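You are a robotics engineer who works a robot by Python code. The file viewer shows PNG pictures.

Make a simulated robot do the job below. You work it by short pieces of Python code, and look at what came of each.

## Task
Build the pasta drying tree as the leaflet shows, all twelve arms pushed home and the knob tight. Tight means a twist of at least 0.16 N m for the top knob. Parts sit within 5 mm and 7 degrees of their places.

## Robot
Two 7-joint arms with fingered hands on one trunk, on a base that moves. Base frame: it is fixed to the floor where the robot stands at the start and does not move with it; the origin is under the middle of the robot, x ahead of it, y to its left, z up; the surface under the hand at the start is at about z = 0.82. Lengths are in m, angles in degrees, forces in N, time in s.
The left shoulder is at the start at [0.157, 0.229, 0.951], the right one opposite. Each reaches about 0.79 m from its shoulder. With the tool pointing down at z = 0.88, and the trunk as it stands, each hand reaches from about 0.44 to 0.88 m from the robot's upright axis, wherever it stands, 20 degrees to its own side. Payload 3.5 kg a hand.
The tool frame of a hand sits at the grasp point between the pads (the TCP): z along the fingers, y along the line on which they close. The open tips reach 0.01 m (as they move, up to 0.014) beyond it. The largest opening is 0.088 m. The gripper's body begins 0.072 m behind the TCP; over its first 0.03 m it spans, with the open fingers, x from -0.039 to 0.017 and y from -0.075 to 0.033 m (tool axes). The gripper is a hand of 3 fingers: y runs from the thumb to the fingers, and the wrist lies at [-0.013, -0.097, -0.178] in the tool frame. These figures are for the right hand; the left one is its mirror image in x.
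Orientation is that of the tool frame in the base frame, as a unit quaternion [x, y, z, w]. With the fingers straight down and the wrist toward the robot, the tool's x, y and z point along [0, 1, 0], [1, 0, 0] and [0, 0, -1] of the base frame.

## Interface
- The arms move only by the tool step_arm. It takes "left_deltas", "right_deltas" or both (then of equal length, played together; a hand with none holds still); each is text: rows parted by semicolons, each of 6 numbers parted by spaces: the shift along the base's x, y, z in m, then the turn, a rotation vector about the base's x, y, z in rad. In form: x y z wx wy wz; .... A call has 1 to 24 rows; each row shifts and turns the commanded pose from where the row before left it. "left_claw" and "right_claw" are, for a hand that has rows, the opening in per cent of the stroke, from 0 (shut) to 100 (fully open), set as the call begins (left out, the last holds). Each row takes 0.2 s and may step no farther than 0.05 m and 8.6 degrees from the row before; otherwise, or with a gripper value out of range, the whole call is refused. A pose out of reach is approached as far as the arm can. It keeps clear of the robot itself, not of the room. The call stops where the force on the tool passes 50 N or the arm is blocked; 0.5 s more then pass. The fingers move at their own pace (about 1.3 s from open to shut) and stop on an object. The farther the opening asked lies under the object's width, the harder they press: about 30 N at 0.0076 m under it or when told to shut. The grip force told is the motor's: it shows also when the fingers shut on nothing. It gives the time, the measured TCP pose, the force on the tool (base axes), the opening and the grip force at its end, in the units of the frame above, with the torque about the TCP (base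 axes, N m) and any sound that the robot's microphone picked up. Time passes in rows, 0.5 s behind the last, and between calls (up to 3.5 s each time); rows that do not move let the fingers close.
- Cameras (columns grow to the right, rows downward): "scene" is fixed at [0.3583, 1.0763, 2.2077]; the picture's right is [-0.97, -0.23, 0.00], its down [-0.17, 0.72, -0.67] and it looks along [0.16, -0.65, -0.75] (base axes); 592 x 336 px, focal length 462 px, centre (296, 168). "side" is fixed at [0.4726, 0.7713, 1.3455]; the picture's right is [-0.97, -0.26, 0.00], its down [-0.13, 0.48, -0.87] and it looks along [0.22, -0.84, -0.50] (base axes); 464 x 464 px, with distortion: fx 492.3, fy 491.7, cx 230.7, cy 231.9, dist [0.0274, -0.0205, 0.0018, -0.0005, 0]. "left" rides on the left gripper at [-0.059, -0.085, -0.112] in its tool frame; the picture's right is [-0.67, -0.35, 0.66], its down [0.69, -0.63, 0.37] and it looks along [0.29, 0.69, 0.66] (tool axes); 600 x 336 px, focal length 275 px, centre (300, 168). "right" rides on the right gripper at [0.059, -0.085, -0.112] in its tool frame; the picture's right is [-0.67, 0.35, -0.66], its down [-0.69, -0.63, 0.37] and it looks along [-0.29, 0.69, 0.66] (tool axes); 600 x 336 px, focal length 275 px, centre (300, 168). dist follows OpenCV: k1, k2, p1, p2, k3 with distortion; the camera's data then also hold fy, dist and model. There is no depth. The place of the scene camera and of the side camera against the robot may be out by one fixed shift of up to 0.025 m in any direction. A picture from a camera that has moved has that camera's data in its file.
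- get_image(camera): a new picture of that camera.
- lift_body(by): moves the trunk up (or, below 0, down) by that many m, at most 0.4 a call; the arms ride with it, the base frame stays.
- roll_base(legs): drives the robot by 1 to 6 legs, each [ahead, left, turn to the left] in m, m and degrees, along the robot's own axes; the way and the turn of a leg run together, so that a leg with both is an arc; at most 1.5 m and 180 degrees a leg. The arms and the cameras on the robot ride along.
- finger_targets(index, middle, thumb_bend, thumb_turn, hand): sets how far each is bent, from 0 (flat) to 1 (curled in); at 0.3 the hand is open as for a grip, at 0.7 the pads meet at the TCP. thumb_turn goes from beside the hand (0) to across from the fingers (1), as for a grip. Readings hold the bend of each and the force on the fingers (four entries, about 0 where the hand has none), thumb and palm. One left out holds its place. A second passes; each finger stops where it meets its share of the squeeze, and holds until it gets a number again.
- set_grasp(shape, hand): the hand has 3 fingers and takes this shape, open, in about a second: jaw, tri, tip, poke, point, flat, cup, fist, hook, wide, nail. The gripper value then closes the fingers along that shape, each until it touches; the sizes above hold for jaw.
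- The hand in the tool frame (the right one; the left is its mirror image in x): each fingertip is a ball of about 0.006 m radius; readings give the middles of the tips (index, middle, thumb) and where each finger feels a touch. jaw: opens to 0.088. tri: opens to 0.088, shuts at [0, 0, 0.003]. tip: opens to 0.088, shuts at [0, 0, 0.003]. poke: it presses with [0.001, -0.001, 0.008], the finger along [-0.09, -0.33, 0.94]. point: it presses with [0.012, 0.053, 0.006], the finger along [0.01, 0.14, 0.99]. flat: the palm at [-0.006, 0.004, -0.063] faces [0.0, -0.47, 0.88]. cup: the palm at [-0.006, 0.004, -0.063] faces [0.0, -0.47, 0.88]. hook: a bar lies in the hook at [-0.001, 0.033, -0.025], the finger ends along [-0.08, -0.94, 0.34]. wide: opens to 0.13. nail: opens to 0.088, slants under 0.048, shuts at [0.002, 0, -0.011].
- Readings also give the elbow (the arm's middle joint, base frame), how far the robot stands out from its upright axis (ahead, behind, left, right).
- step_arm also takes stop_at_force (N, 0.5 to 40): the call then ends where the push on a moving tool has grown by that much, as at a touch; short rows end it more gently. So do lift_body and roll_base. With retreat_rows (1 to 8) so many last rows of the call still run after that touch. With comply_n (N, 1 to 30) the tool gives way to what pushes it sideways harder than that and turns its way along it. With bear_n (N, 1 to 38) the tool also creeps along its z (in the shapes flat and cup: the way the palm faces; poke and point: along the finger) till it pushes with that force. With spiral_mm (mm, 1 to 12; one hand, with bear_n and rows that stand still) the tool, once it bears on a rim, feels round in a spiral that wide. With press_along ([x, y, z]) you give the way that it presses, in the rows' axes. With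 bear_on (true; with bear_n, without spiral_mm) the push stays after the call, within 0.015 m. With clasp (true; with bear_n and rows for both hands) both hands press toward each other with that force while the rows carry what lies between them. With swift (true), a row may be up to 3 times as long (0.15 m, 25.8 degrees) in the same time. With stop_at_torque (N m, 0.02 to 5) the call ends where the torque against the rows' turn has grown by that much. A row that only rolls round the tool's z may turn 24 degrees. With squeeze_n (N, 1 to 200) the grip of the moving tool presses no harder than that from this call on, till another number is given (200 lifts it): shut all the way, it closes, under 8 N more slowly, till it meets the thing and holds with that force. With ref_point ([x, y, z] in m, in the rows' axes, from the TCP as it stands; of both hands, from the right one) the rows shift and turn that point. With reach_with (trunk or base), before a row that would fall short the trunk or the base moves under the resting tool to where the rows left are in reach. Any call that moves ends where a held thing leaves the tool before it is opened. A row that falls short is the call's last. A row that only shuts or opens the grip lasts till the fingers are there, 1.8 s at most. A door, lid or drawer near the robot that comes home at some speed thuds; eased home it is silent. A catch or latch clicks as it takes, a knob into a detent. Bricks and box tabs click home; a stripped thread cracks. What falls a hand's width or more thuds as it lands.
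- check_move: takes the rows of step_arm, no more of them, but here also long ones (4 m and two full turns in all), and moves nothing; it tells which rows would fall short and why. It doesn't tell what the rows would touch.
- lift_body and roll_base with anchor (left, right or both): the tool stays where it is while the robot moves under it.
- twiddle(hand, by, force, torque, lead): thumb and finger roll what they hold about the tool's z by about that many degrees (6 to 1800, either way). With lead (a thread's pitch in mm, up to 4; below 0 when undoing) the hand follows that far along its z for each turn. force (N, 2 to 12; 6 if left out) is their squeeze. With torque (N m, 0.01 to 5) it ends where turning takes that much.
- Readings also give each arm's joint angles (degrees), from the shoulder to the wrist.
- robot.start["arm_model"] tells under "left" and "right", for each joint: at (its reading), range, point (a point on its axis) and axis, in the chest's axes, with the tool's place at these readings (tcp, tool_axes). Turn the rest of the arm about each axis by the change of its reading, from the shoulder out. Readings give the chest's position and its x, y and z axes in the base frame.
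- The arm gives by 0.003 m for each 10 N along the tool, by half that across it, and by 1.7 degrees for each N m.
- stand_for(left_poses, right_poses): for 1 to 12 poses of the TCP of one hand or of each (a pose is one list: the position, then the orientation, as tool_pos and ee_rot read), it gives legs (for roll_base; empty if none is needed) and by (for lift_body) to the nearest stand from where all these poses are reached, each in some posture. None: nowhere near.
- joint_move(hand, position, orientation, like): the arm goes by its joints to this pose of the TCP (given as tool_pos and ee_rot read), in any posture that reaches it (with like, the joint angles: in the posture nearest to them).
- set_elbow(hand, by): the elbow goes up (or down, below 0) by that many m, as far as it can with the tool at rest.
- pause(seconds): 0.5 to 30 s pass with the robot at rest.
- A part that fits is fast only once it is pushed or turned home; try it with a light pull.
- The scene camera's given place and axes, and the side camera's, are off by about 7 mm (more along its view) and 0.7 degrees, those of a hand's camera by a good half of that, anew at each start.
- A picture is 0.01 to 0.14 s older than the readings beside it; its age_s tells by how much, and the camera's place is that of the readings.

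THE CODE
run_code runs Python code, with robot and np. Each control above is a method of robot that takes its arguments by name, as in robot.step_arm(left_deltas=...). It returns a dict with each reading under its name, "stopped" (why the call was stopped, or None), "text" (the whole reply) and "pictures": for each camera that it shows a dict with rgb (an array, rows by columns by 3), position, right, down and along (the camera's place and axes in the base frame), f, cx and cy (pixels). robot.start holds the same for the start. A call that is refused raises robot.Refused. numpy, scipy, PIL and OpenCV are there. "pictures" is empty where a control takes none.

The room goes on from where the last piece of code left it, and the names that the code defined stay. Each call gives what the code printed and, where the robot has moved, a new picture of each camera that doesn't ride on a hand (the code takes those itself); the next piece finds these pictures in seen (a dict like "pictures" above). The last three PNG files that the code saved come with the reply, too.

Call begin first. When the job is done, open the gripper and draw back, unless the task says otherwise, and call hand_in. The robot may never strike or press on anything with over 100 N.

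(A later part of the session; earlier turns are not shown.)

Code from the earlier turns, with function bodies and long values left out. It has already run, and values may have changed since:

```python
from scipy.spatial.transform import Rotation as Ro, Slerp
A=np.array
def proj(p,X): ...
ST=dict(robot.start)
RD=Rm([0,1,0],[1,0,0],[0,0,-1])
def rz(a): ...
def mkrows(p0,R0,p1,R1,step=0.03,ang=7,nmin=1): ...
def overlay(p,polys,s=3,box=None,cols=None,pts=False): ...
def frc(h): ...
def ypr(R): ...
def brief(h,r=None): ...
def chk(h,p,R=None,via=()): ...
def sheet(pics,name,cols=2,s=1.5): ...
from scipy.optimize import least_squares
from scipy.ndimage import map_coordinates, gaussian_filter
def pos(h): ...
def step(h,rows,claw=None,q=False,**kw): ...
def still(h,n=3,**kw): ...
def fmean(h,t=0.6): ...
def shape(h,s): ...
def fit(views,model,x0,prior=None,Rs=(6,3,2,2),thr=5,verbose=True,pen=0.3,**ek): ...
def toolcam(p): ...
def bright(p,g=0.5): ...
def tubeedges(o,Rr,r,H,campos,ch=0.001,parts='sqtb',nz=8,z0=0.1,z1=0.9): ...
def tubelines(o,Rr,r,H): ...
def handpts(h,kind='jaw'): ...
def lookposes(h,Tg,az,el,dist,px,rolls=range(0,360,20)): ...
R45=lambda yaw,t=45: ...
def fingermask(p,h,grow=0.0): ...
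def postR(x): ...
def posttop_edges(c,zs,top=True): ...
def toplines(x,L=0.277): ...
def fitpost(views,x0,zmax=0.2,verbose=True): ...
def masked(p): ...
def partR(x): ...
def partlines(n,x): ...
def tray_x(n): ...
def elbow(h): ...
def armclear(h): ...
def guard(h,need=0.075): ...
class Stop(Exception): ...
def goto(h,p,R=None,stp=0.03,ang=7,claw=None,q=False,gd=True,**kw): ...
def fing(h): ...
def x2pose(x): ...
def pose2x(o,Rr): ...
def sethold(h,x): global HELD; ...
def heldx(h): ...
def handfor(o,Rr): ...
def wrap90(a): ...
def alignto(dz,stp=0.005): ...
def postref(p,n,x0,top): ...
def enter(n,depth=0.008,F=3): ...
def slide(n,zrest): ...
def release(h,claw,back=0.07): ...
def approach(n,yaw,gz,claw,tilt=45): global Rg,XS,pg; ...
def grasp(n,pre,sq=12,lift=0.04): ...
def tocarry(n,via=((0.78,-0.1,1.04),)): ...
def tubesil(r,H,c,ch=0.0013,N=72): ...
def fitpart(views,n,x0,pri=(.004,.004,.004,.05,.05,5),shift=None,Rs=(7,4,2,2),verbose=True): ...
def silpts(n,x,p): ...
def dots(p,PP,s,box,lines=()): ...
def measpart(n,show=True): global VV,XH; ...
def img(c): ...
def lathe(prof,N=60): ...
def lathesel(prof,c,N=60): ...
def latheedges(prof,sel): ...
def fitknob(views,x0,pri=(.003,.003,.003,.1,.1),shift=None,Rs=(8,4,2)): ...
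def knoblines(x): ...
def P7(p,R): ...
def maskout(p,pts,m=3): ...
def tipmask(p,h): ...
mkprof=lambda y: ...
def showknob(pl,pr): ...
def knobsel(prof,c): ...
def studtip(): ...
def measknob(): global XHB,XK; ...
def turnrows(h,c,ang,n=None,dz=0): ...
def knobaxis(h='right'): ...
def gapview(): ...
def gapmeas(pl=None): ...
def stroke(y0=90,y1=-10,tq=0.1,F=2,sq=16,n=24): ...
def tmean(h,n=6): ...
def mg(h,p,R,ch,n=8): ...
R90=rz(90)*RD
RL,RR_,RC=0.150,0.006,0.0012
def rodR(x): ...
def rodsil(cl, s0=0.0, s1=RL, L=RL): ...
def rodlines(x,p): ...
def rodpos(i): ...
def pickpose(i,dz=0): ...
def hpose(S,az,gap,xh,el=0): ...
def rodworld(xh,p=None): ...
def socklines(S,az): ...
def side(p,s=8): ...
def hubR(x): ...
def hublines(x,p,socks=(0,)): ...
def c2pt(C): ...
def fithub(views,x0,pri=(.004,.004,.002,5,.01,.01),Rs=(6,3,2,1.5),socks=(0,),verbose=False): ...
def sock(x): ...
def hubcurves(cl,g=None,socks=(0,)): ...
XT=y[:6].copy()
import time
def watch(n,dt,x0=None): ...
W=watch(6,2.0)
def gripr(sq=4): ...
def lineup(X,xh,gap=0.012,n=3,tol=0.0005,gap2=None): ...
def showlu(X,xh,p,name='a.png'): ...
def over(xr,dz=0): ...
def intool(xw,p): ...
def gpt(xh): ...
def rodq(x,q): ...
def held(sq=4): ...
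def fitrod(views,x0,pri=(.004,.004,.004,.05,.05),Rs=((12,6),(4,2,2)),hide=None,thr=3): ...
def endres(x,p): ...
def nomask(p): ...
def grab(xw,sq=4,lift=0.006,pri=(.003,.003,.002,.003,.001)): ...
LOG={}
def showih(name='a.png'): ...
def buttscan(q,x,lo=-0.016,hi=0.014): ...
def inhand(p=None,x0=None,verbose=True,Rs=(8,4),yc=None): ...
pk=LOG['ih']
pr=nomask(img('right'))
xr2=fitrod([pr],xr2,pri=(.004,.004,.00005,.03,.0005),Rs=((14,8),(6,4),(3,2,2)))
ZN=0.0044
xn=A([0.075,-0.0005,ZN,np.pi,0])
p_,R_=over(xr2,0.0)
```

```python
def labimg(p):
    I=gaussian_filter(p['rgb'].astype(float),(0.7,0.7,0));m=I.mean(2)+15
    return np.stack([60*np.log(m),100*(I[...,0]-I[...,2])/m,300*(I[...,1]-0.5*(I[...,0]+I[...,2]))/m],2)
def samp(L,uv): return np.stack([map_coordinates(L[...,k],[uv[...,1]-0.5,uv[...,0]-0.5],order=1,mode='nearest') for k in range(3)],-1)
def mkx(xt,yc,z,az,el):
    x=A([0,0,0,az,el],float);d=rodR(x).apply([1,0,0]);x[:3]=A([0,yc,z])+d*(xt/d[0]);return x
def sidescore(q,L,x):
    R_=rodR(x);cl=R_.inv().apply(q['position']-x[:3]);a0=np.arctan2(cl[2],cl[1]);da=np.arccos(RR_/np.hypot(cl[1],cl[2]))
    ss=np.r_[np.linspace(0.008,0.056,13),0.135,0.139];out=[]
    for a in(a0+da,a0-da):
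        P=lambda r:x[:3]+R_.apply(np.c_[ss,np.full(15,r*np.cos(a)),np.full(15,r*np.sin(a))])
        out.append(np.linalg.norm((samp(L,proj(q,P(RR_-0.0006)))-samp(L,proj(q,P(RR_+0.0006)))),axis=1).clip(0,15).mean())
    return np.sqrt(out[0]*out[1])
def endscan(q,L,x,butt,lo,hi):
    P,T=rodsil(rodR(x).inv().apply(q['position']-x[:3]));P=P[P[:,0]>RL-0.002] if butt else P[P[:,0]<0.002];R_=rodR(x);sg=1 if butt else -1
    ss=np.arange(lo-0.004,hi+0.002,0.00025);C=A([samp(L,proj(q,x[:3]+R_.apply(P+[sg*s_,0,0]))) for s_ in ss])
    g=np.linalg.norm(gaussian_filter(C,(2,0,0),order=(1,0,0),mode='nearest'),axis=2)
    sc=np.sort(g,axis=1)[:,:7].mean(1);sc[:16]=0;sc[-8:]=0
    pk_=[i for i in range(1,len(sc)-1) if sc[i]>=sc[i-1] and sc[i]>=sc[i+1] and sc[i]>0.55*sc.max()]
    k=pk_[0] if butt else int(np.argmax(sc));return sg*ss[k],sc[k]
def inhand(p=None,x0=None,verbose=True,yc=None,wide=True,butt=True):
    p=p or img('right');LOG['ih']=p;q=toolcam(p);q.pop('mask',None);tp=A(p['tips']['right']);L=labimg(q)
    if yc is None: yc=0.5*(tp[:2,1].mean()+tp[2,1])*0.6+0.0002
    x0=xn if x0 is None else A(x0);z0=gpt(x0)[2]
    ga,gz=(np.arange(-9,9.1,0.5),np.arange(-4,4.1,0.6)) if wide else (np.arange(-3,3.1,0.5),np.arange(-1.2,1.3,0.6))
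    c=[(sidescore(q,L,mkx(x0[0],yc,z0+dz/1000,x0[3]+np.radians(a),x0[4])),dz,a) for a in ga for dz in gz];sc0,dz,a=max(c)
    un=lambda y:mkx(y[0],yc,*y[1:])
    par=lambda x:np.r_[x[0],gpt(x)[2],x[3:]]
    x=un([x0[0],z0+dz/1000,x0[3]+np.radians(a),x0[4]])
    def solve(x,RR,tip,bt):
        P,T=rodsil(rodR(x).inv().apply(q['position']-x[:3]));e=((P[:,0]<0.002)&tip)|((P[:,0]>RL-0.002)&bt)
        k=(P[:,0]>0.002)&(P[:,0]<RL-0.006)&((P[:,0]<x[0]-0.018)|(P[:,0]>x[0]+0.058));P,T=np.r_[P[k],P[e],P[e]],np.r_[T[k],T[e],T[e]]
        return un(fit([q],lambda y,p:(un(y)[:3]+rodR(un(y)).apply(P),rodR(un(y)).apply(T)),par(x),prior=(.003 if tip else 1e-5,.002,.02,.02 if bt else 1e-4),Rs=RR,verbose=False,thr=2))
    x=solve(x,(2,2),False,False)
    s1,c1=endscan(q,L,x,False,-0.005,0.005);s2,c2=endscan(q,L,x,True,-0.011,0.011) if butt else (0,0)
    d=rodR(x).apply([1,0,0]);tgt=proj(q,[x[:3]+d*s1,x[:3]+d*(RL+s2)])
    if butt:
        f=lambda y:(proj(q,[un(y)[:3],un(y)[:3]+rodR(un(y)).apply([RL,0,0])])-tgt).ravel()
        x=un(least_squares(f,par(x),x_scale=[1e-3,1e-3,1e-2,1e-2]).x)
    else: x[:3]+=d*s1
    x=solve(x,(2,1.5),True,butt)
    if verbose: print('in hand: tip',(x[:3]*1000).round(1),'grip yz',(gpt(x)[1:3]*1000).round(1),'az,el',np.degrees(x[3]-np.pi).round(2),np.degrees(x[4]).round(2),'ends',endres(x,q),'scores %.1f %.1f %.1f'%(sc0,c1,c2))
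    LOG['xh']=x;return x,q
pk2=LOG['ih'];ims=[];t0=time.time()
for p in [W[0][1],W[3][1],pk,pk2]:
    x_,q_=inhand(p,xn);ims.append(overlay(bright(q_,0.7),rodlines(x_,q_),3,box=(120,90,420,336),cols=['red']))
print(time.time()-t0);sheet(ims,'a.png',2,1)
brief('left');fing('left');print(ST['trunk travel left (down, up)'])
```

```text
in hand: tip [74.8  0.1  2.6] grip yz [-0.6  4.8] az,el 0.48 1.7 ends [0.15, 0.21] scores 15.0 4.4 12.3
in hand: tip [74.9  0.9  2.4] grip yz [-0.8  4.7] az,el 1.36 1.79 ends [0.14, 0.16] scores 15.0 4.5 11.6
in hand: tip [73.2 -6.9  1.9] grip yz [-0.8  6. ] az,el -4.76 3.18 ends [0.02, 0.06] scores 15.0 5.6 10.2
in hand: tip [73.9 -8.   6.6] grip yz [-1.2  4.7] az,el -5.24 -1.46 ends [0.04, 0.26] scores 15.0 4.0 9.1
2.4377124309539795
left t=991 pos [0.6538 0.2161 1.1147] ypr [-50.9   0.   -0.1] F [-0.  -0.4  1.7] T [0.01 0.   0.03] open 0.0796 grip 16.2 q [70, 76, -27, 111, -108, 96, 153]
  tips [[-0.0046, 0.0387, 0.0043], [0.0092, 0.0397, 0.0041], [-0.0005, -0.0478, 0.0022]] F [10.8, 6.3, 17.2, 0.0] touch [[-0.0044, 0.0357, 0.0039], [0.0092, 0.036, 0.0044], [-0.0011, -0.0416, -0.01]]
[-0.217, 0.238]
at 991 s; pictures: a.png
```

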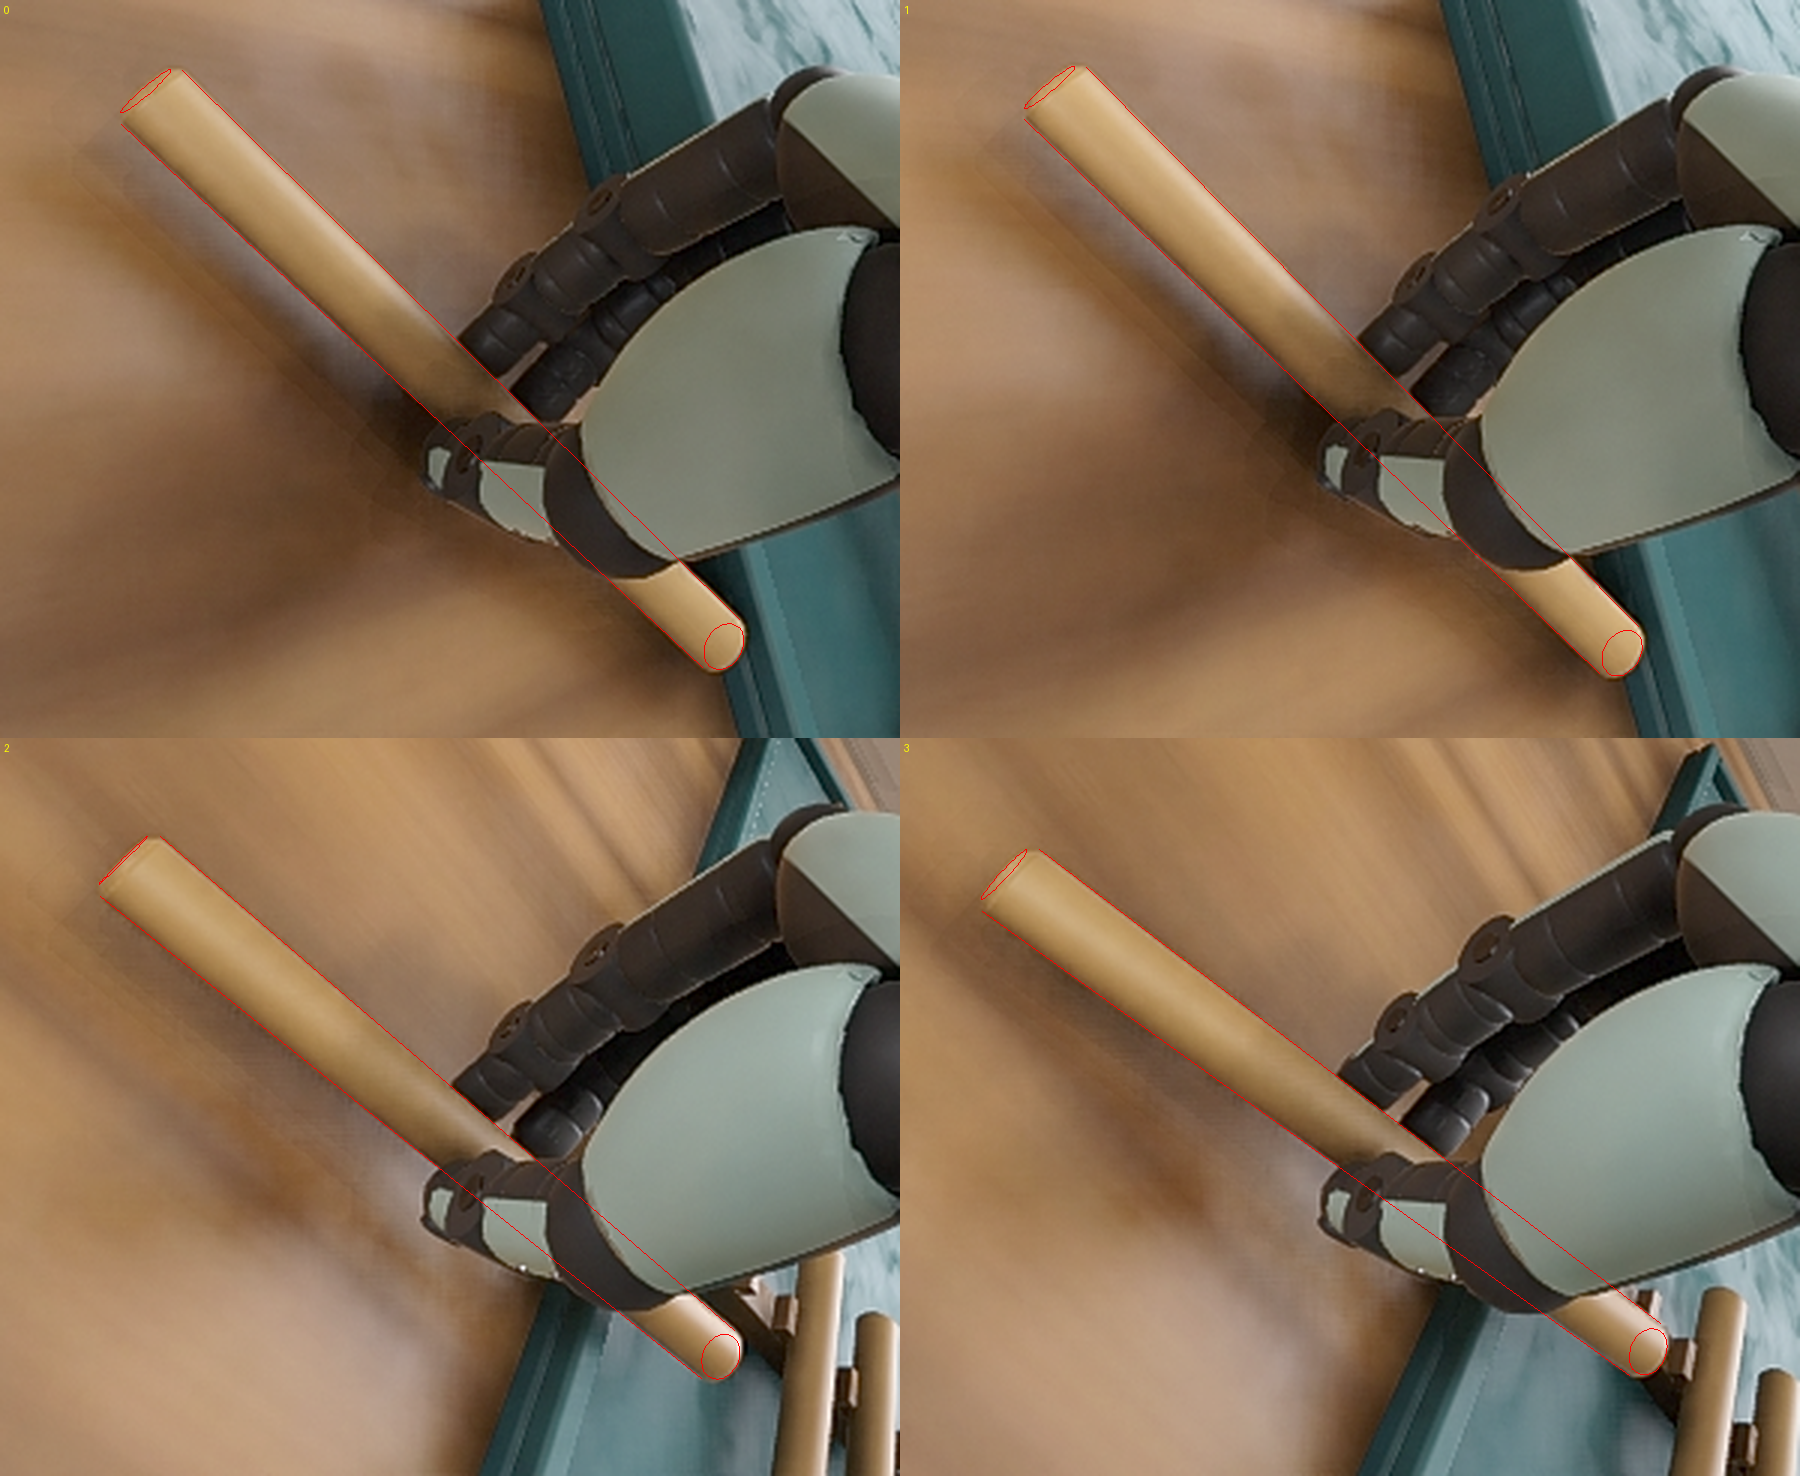

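```python
def sidescore(q,L,x,ss=None,w=0.0006):
    R_=rodR(x);cl=R_.inv().apply(q['position']-x[:3]);a0=np.arctan2(cl[2],cl[1]);da=np.arccos(RR_/np.hypot(cl[1],cl[2]))
    if ss is None: ss=np.r_[np.linspace(0.008,0.056,13),0.135,0.139]
    out=[];n=len(ss)
    for a in(a0+da,a0-da):
        P=lambda r:x[:3]+R_.apply(np.c_[ss,np.full(n,r*np.cos(a)),np.full(n,r*np.sin(a))])
        out.append(np.linalg.norm((samp(L,proj(q,P(RR_-w)))-samp(L,proj(q,P(RR_+w)))),axis=1).clip(0,35).mean())
    return np.sqrt(out[0]*out[1])
def leftplane(pl,xw,ss):
    L=labimg(pl);d=rodR(xw).apply([1,0,0]);m=xw[:3]+d*0.075;w=m-pl['position'];n=np.cross(d,w);n/=np.linalg.norm(n)
    def mk(y):
        a,b=xw[:3]+n*y[0],xw[:3]+d*RL+n*y[1];e=(b-a)/np.linalg.norm(b-a);return np.r_[a,np.arctan2(e[1],e[0]),np.arcsin(e[2])]
    g=np.arange(-0.007,0.0071,0.001);sc,a,b=max((sidescore(pl,L,mk([a,b]),ss,0.0013),a,b) for a in g for b in g)
    x=mk([a,b]);P,T=rodsil(rodR(x).inv().apply(pl['position']-x[:3]));k=(np.abs(P[:,:1]-ss[None]).min(1)<0.003)&(P[:,0]>0.002)&(P[:,0]<RL-0.002)
    y=fit([nomask(pl)],lambda y,p:(mk(y)[:3]+rodR(mk(y)).apply(P[k]),rodR(mk(y)).apply(T[k])),[a,b],prior=[.01,.01],Rs=(2,1.5,1.5),verbose=False,thr=2)
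    x=mk(y);nn=np.cross(rodR(x).apply([1,0,0]),x[:3]-pl['position']);return nn/np.linalg.norm(nn),x,y,sc
SSL=np.r_[np.arange(0.005,0.046,0.004),np.arange(0.109,0.147,0.004)]
def twoview(xh):
    pr=img('right');pl=img('left');y0=gpt(xh)[1]
    xa,_=inhand(pr,xh,False,yc=y0-0.0005,wide=False);xb,_=inhand(pr,xh,False,yc=y0+0.0005,wide=False)
    nn,xl,y,sc=leftplane(pl,rodworld(xh,pr),SSL);fa,fb=[nn@rodR(rodworld(x,pr)).apply([1,0,0]) for x in(xa,xb)]
    yc=y0-0.0005+0.001*fa/(fa-fb);print('  two views: yc %.2f -> %.2f mm'%(y0*1000,yc*1000),'left offs',(y*1000).round(1),'score %.0f'%sc,'slope %.2f deg/mm'%np.degrees(fb-fa))
    LOG['tv']=(pl,xl);yc=np.clip(yc,y0-0.0015,y0+0.0015)
    return inhand(pr,xh,yc=yc,wide=False)[0]
def showtv(name='b.png'):
    pl,xl=LOG['tv'];c=proj(pl,xl[:3]+rodR(xl).apply([0.075,0,0]))[0].astype(int);overlay(bright(pl,0.7),rodlines(xl,pl),6,box=(c[0]-85,c[1]-50,c[0]+85,c[1]+50),cols=['red']).save(name)
still('right',2,claw=36,q=True)
goto('right',pos('right')+[0,0,0.03],stp=0.008,stop_at_force=3,q=True);still('right',3,claw=26,q=True)
pr=nomask(img('right'))
xr2=fitrod([pr],xr2+[-0.007,0,0,np.radians(5),0],pri=(.004,.004,.00005,.03,.0005),Rs=((14,8),(6,4),(3,2,2)));print(xr2[:3],np.degrees(xr2[3:]),endres(xr2,pr))
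overlay(bright(pr,0.7),rodlines(xr2,pr),4,box=(100,70,420,336),cols=['red']).save('b.png')
```

```text
[0.6464 0.0793 0.8251] [-81.0681   8.0254] [0.07, 0.07]
at 995 s; pictures: scene, side, b.png
```

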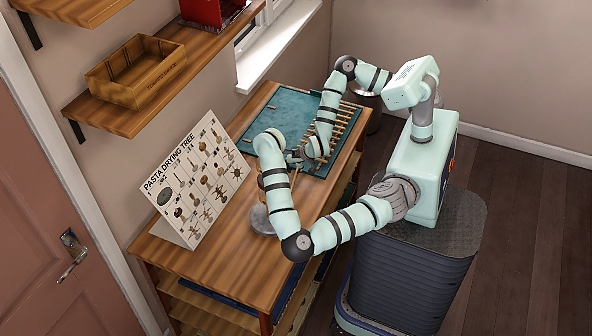

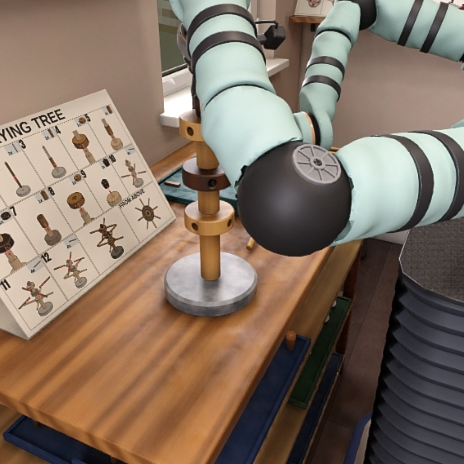

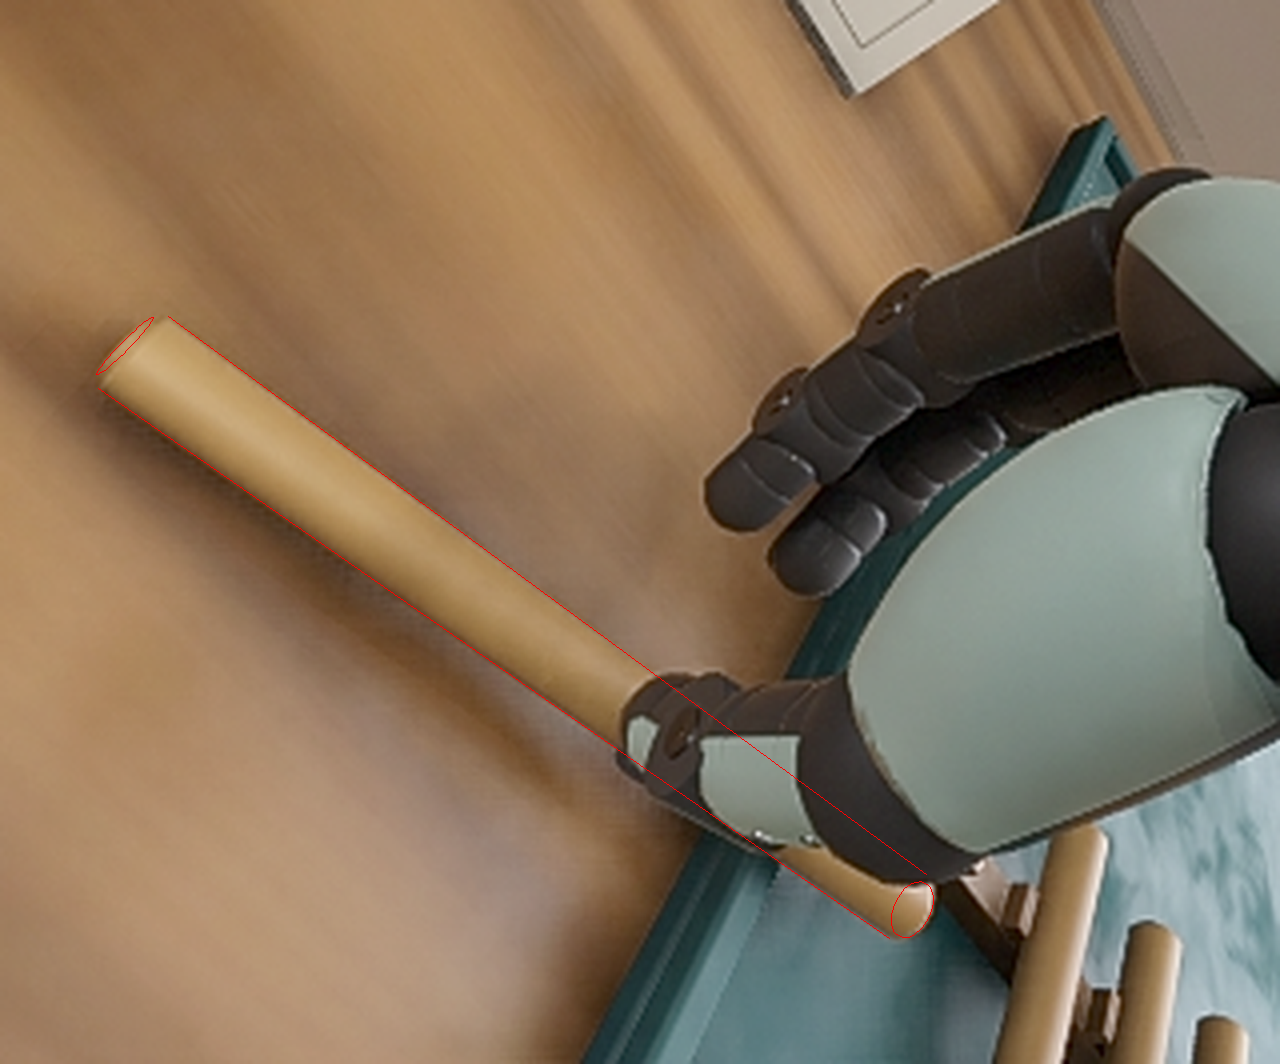

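```python
p_,R_=over(xr2,0.02);goto('right',p_,R_,stp=0.01,stop_at_force=3,q=True)
p_,R_=over(xr2,0.0);goto('right',p_,R_,stp=0.004,stop_at_force=2.5,q=True)
try:
    xh,qh=grab(xr2,sq=5,lift=0.008)
    for t_,p,ff,gf in watch(4,2.0):
        print('%.1f'%t_,[ff[k] for k in(0,1,4)],gf,end=' ');xh,q_=inhand(p,xh,yc=gpt(xh)[1],wide=False)
    fing('right')
    assert held(5) and 0.0028<gpt(xh)[2]<0.0062
    goto('right',pos('right')+[0,0,0.025],stp=0.01,q=True)
    goto('right',[0.645,0.02,0.872],R90,stp=0.02,ang=6);fing('right')
    xh,q_=inhand(None,xh,yc=gpt(xh)[1])
    xh=twoview(xh);showtv()
finally:
    showih()
```

```text
before closing: off (x,y,z) mm [ 1.   1.  -0.5] ends [0.09, 0.1]
  tips [[0.0069, 0.0094, 0.0037], [-0.0071, 0.0089, 0.0041], [-0.0002, -0.0107, 0.0037]] F [2.9, 3.3, 6.0, 0.0] touch [[0.0073, 0.0057, 0.0033], [-0.0063, 0.0051, 0.003], [-0.0002, -0.0071, 0.0022]]
in hand: tip [75.4  0.2  2.8] grip yz [-0.3  3.2] az,el 0.38 0.33 ends [0.07, 0.17] scores 24.9 3.6 10.7
1000.3 [2.8, 3.4, 6.1] 4.8 in hand: tip [75.4  0.2  2.8] grip yz [-0.3  3.2] az,el 0.38 0.31 ends [0.06, 0.17] scores 24.8 3.5 10.5
1002.3 [2.7, 3.4, 6.1] 5.5 in hand: tip [75.4  0.2  2.8] grip yz [-0.3  3.2] az,el 0.38 0.31 ends [0.07, 0.17] scores 24.7 3.6 11.2
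1004.3 [2.8, 3.3, 6.2] 4.8 in hand: tip [75.4  0.2  2.9] grip yz [-0.3  3.2] az,el 0.39 0.29 ends [0.06, 0.13] scores 24.8 3.6 11.0
1006.3 [2.8, 3.3, 6.2] 5.4 in hand: tip [75.4  0.2  2.8] grip yz [-0.3  3.2] az,el 0.38 0.32 ends [0.05, 0.14] scores 24.7 3.6 10.9
  tips [[0.0069, 0.0094, 0.0037], [-0.0071, 0.0089, 0.0041], [-0.0002, -0.0107, 0.0037]] F [2.8, 3.3, 6.2, 0.0] touch [[0.0067, 0.0053, 0.0036], [-0.0074, 0.0046, 0.0022], [0.0002, -0.0068, 0.0029]]
right t=1011 pos [0.6454 0.0199 0.872 ] ypr [90.1  0.2 -0. ] F [-0.3  0.5  0. ] T [ 0.   -0.02  0.  ] open 0.0054 grip 4.5 q [128, 22, -142, 95, 42, 27, 53] | stops so far: 1
   elbow [ 0.529 -0.192  1.285] clear 0.211
  tips [[0.008, 0.0094, 0.0031], [-0.0071, 0.0089, 0.0041], [0.0001, -0.011, 0.0028]] F [2.6, 3.5, 6.2, 0.0] touch [[0.0076, 0.0049, 0.0029], [-0.007, 0.0052, 0.0027], [-0.0001, -0.0075, 0.0021]]
in hand: tip [75.7 -0.6  2.8] grip yz [-0.3  3.9] az,el -0.22 0.82 ends [2.64, 0.41] scores 19.4 3.9 2.3
  two views: yc -0.26 -> -0.23 mm left offs [-2.5 -2.7] score 23 slope -1.56 deg/mm
in hand: tip [75.7 -0.5  3. ] grip yz [-0.2  4. ] az,el -0.18 0.77 ends [2.56, 0.31] scores 19.4 3.9 2.3
at 1011 s; pictures: scene, side, b.png, a.png
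```

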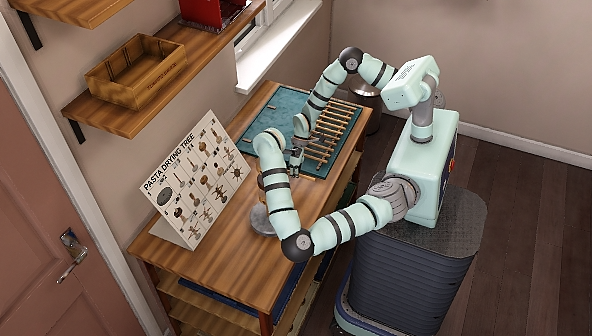

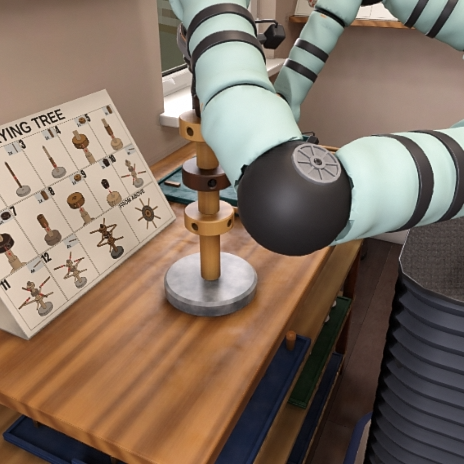

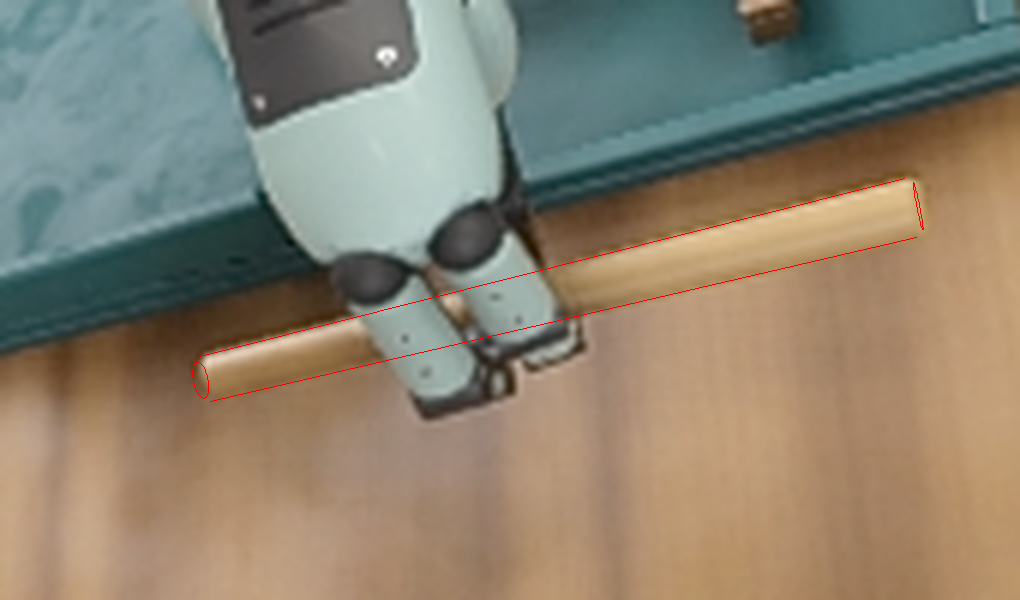

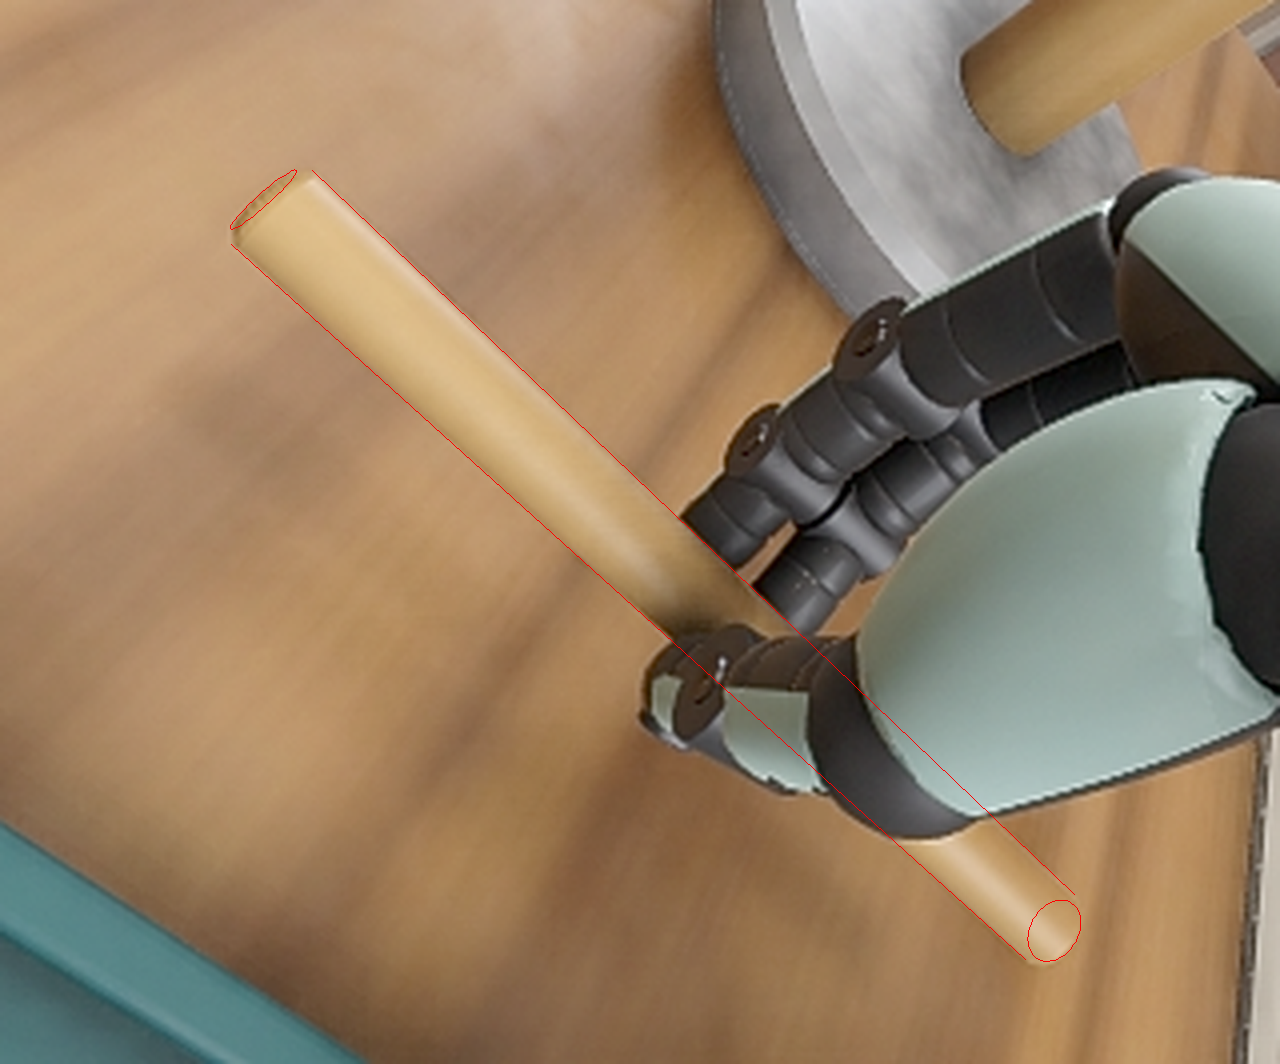

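```python
def track(p,xh,verbose=False):
    yc=gpt(xh)[1];xa,q=inhand(p,xh,False,yc=yc,wide=False,butt=False);xb,_=inhand(p,xh,False,yc=yc,wide=False,butt=True)
    dv=np.linalg.norm(xb[:3]-xa[:3]);ok=endres(xb,q)[1]<0.5
    if verbose or dv>0.001: print('  track: no-butt',(xa[:3]*1000).round(1),'butt',(xb[:3]*1000).round(1),endres(xb,q))
    x=xb if(ok and dv<0.004) else xa;LOG['xh']=x;return x
def lineup(X,xh,gap=0.012,n=4,tol=0.0006):
    for k in range(n):
        p=img('right');xh=track(p,xh)
        xw=rodworld(xh,p);Rr=rodR(xw)
        p2=maskout(p,np.concatenate(rodlines(xw,p)),2)
        X=fithub([p2],X,pri=(.003,.003,.0005,3,.003,.003))
        Rh=hubR(X);e=Rh.inv().apply(xw[:3]-sock(X));dd=Rh.inv().apply(Rr.apply([1,0,0]))
        print('  t%.0f hub'%ST['clock'],X[:4],'tip (gap,side,up)',(e*1000).round(1),'angles',np.degrees(dd[1:]).round(1),'in hand',(xh[:3]*1000).round(1),'grip z %.1f'%(1000*gpt(xh)[2]))
        if np.hypot(*e[1:])<tol and np.hypot(*dd[1:])<0.02 and abs(e[0]-gap)<0.003 or k==n-1: break
        dR=Ro.align_vectors([Rh.apply([1,0,0])],[Rr.apply([1,0,0])])[0]
        if np.hypot(*dd[1:])<0.012: dR=Ro.identity()
        P0=p['tool']['right'][0];gain=1 if np.hypot(*e[1:])>0.002 else 0.7
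        tip=xw[:3]+Rh.apply([gap-e[0],-gain*e[1],-gain*e[2]]);P1=tip+dR.apply(P0-xw[:3])
        step('right',mkrows(P0,RD,P1,dR*RD,0.004,2),q=True,stop_at_force=3)
    LOG['lu']=(X,xh,p2);return X,xh,e
def showlu(name='a.png'):
    X,xh,p=LOG['lu'];overlay(bright(p,0.7),hublines(X,p)+rodlines(rodworld(xh,p),p),4,box=(0,0,420,336),cols=['red']).save(name)
p_,R_=hpose(sock(XT),XT[3],0.014,xh);print(p_,ypr(R_))
w1=(np.r_[(p_+rz(XT[3]).apply([0.05,0,0]))[:2],0.875],R_);w2=(p_+rz(XT[3]).apply([0.03,0,0]),R_)
t_=chk('right',p_,R_,via=[w1,w2]);print(t_)
if 'every row' in t_:
    goto('right',*w1,stp=0.02,ang=6);assert held(5)
    goto('right',*w2,stp=0.02,q=True);assert held(5)
    goto('right',p_,R_,stp=0.012,stop_at_force=3)
    X,xh,e=lineup(XT,xh);showlu()
```

```text
[0.6372 0.0907 0.9634] [-8.7 -0.  -0.8]
every row is in reach
right t=1016 pos [0.6292 0.0412 0.8754] ypr [-8.7 -0.2 -1.1] F [-0.2  0.3 -0.1] T [-0.03  0.04 -0.01] open 0.0058 grip 4.7 q [117, 19, -109, 106, 88, -84, 153] | stops so far: 1
   elbow [ 0.547 -0.183  1.235] clear 0.195
right t=1019 pos [0.6367 0.0906 0.9634] ypr [-8.5  0.1 -0.9] F [-0.4  0.3  0.1] T [0.04 0.02 0.  ] open 0.0058 grip 4.3 q [126, 18, -101, 98, 103, -87, 143] | stops so far: 1
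   elbow [ 0.528 -0.16   1.275] clear 0.266
  t1019 hub [  0.6559   0.2194   0.9599 -98.0868] tip (gap,side,up) [15.9 -0.  -0.1] angles [-0.8 -0.4] in hand [74.3  0.3  2.2] grip z 3.7
  t1020 hub [  0.6564   0.219    0.9603 -97.853 ] tip (gap,side,up) [11.7 -0.4  0.6] angles [-0.5  0.2] in hand [74.3  0.3  2.2] grip z 3.7
  t1021 hub [  0.6552   0.2191   0.9602 -97.7978] tip (gap,side,up) [12.2  1.3 -0.1] angles [-0.7  0.2] in hand [74.3  0.3  2.2] grip z 3.7
  t1021 hub [  0.6554   0.2199   0.9604 -97.785 ] tip (gap,side,up) [12.7  0.6 -0.9] angles [-0.1  0.2] in hand [74.3  0.3  2.2] grip z 3.7
at 1021 s; pictures: scene, side, a.png
```

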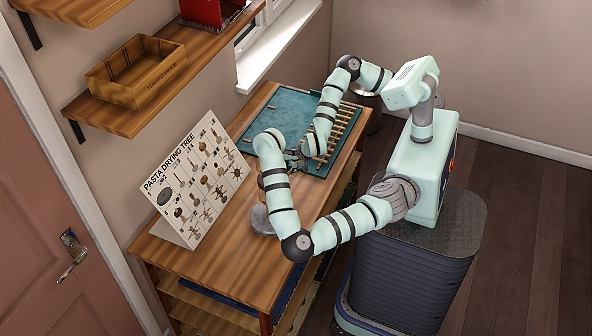

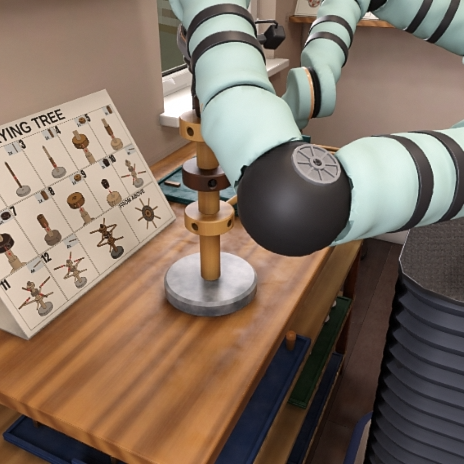

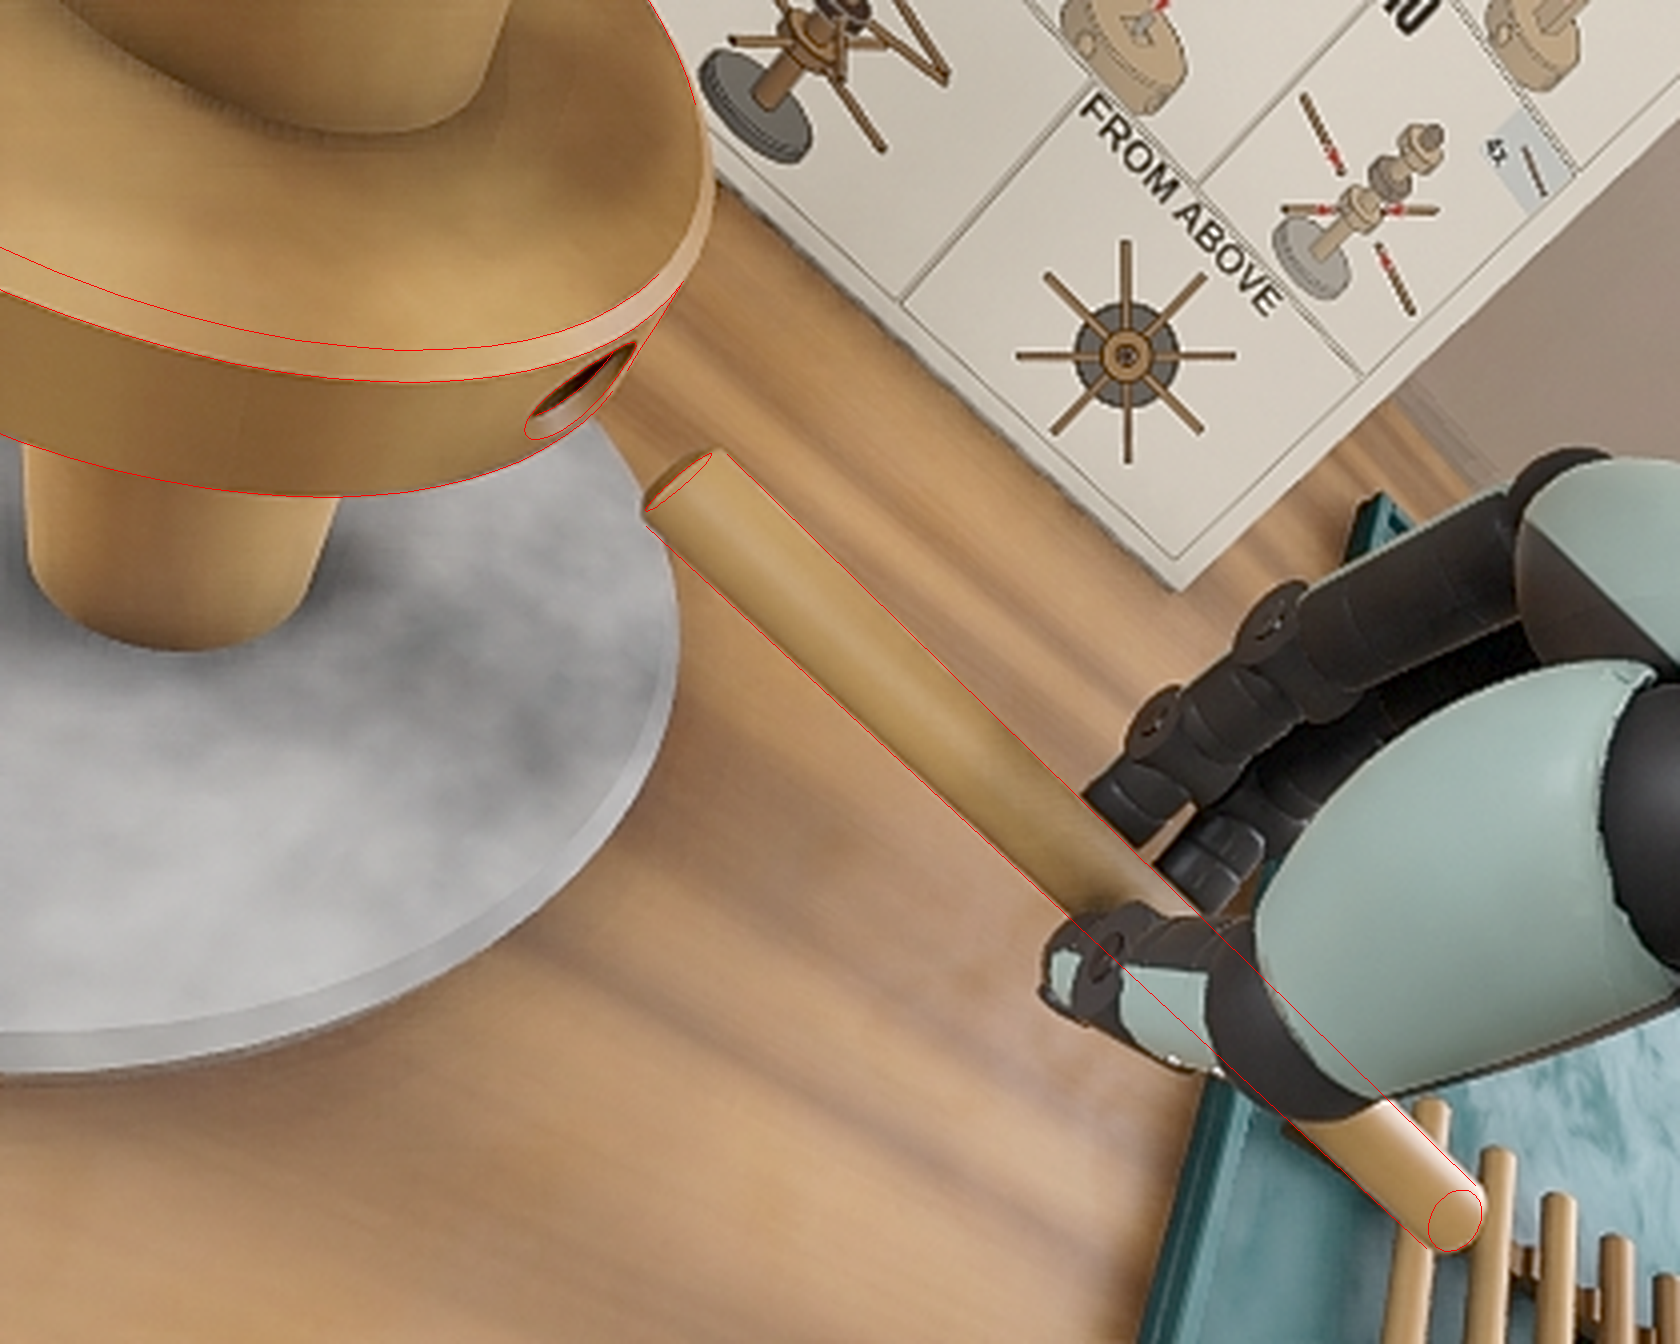

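```python
dI=-hubR(X).apply([1,0,0]);P00=pos('right').copy();gap0=e[0]-0.001
def depth(): return (pos('right')-P00)@dI-gap0
def rep(tag=''):
    F=frc('right');print(tag,'depth %.1f'%(1000*depth()),'Fax %.1f'%(-F@dI),'F',F.round(1),'left F',frc('left').round(1),'fingers',[ST['right_finger forces'][k] for k in(0,1,4)],ST['stopped'] and ST['stopped'][:60],[l for l in ST['text'].split('\n') if 'heard' in l])
r=step('right',[np.r_[dI*0.0015+[0,0,0.00005],0,0,0]]*14,stop_at_force=2.5,q=True);rep()
fmean('right',0.6);rep()
pr=img('right');xq,q=inhand(pr,xh,yc=gpt(xh)[1],wide=False,butt=False)
overlay(bright(pr,0.7),rodlines(rodworld(xh,pr),pr),4,box=(0,0,420,336),cols=['red']).save('a.png')
```

```text
depth 9.4 Fax -0.9 F [ 1.2  0.7 -0.6] left F [-0.8  0.3  2.1] fingers [2.7, 3.5, 6.3] None []
 depth 9.4 Fax -0.0 F [ 0.6 -0.1  0.1] left F [-0.3 -0.6  1.3] fingers [2.6, 3.5, 6.4] None []
in hand: tip [69.2 -1.1  2.4] grip yz [-0.2  3.7] az,el -0.7 1.13 ends [2.04, 1.68] scores 23.1 1.4 0.0
at 1025 s; pictures: scene, side, a.png
```

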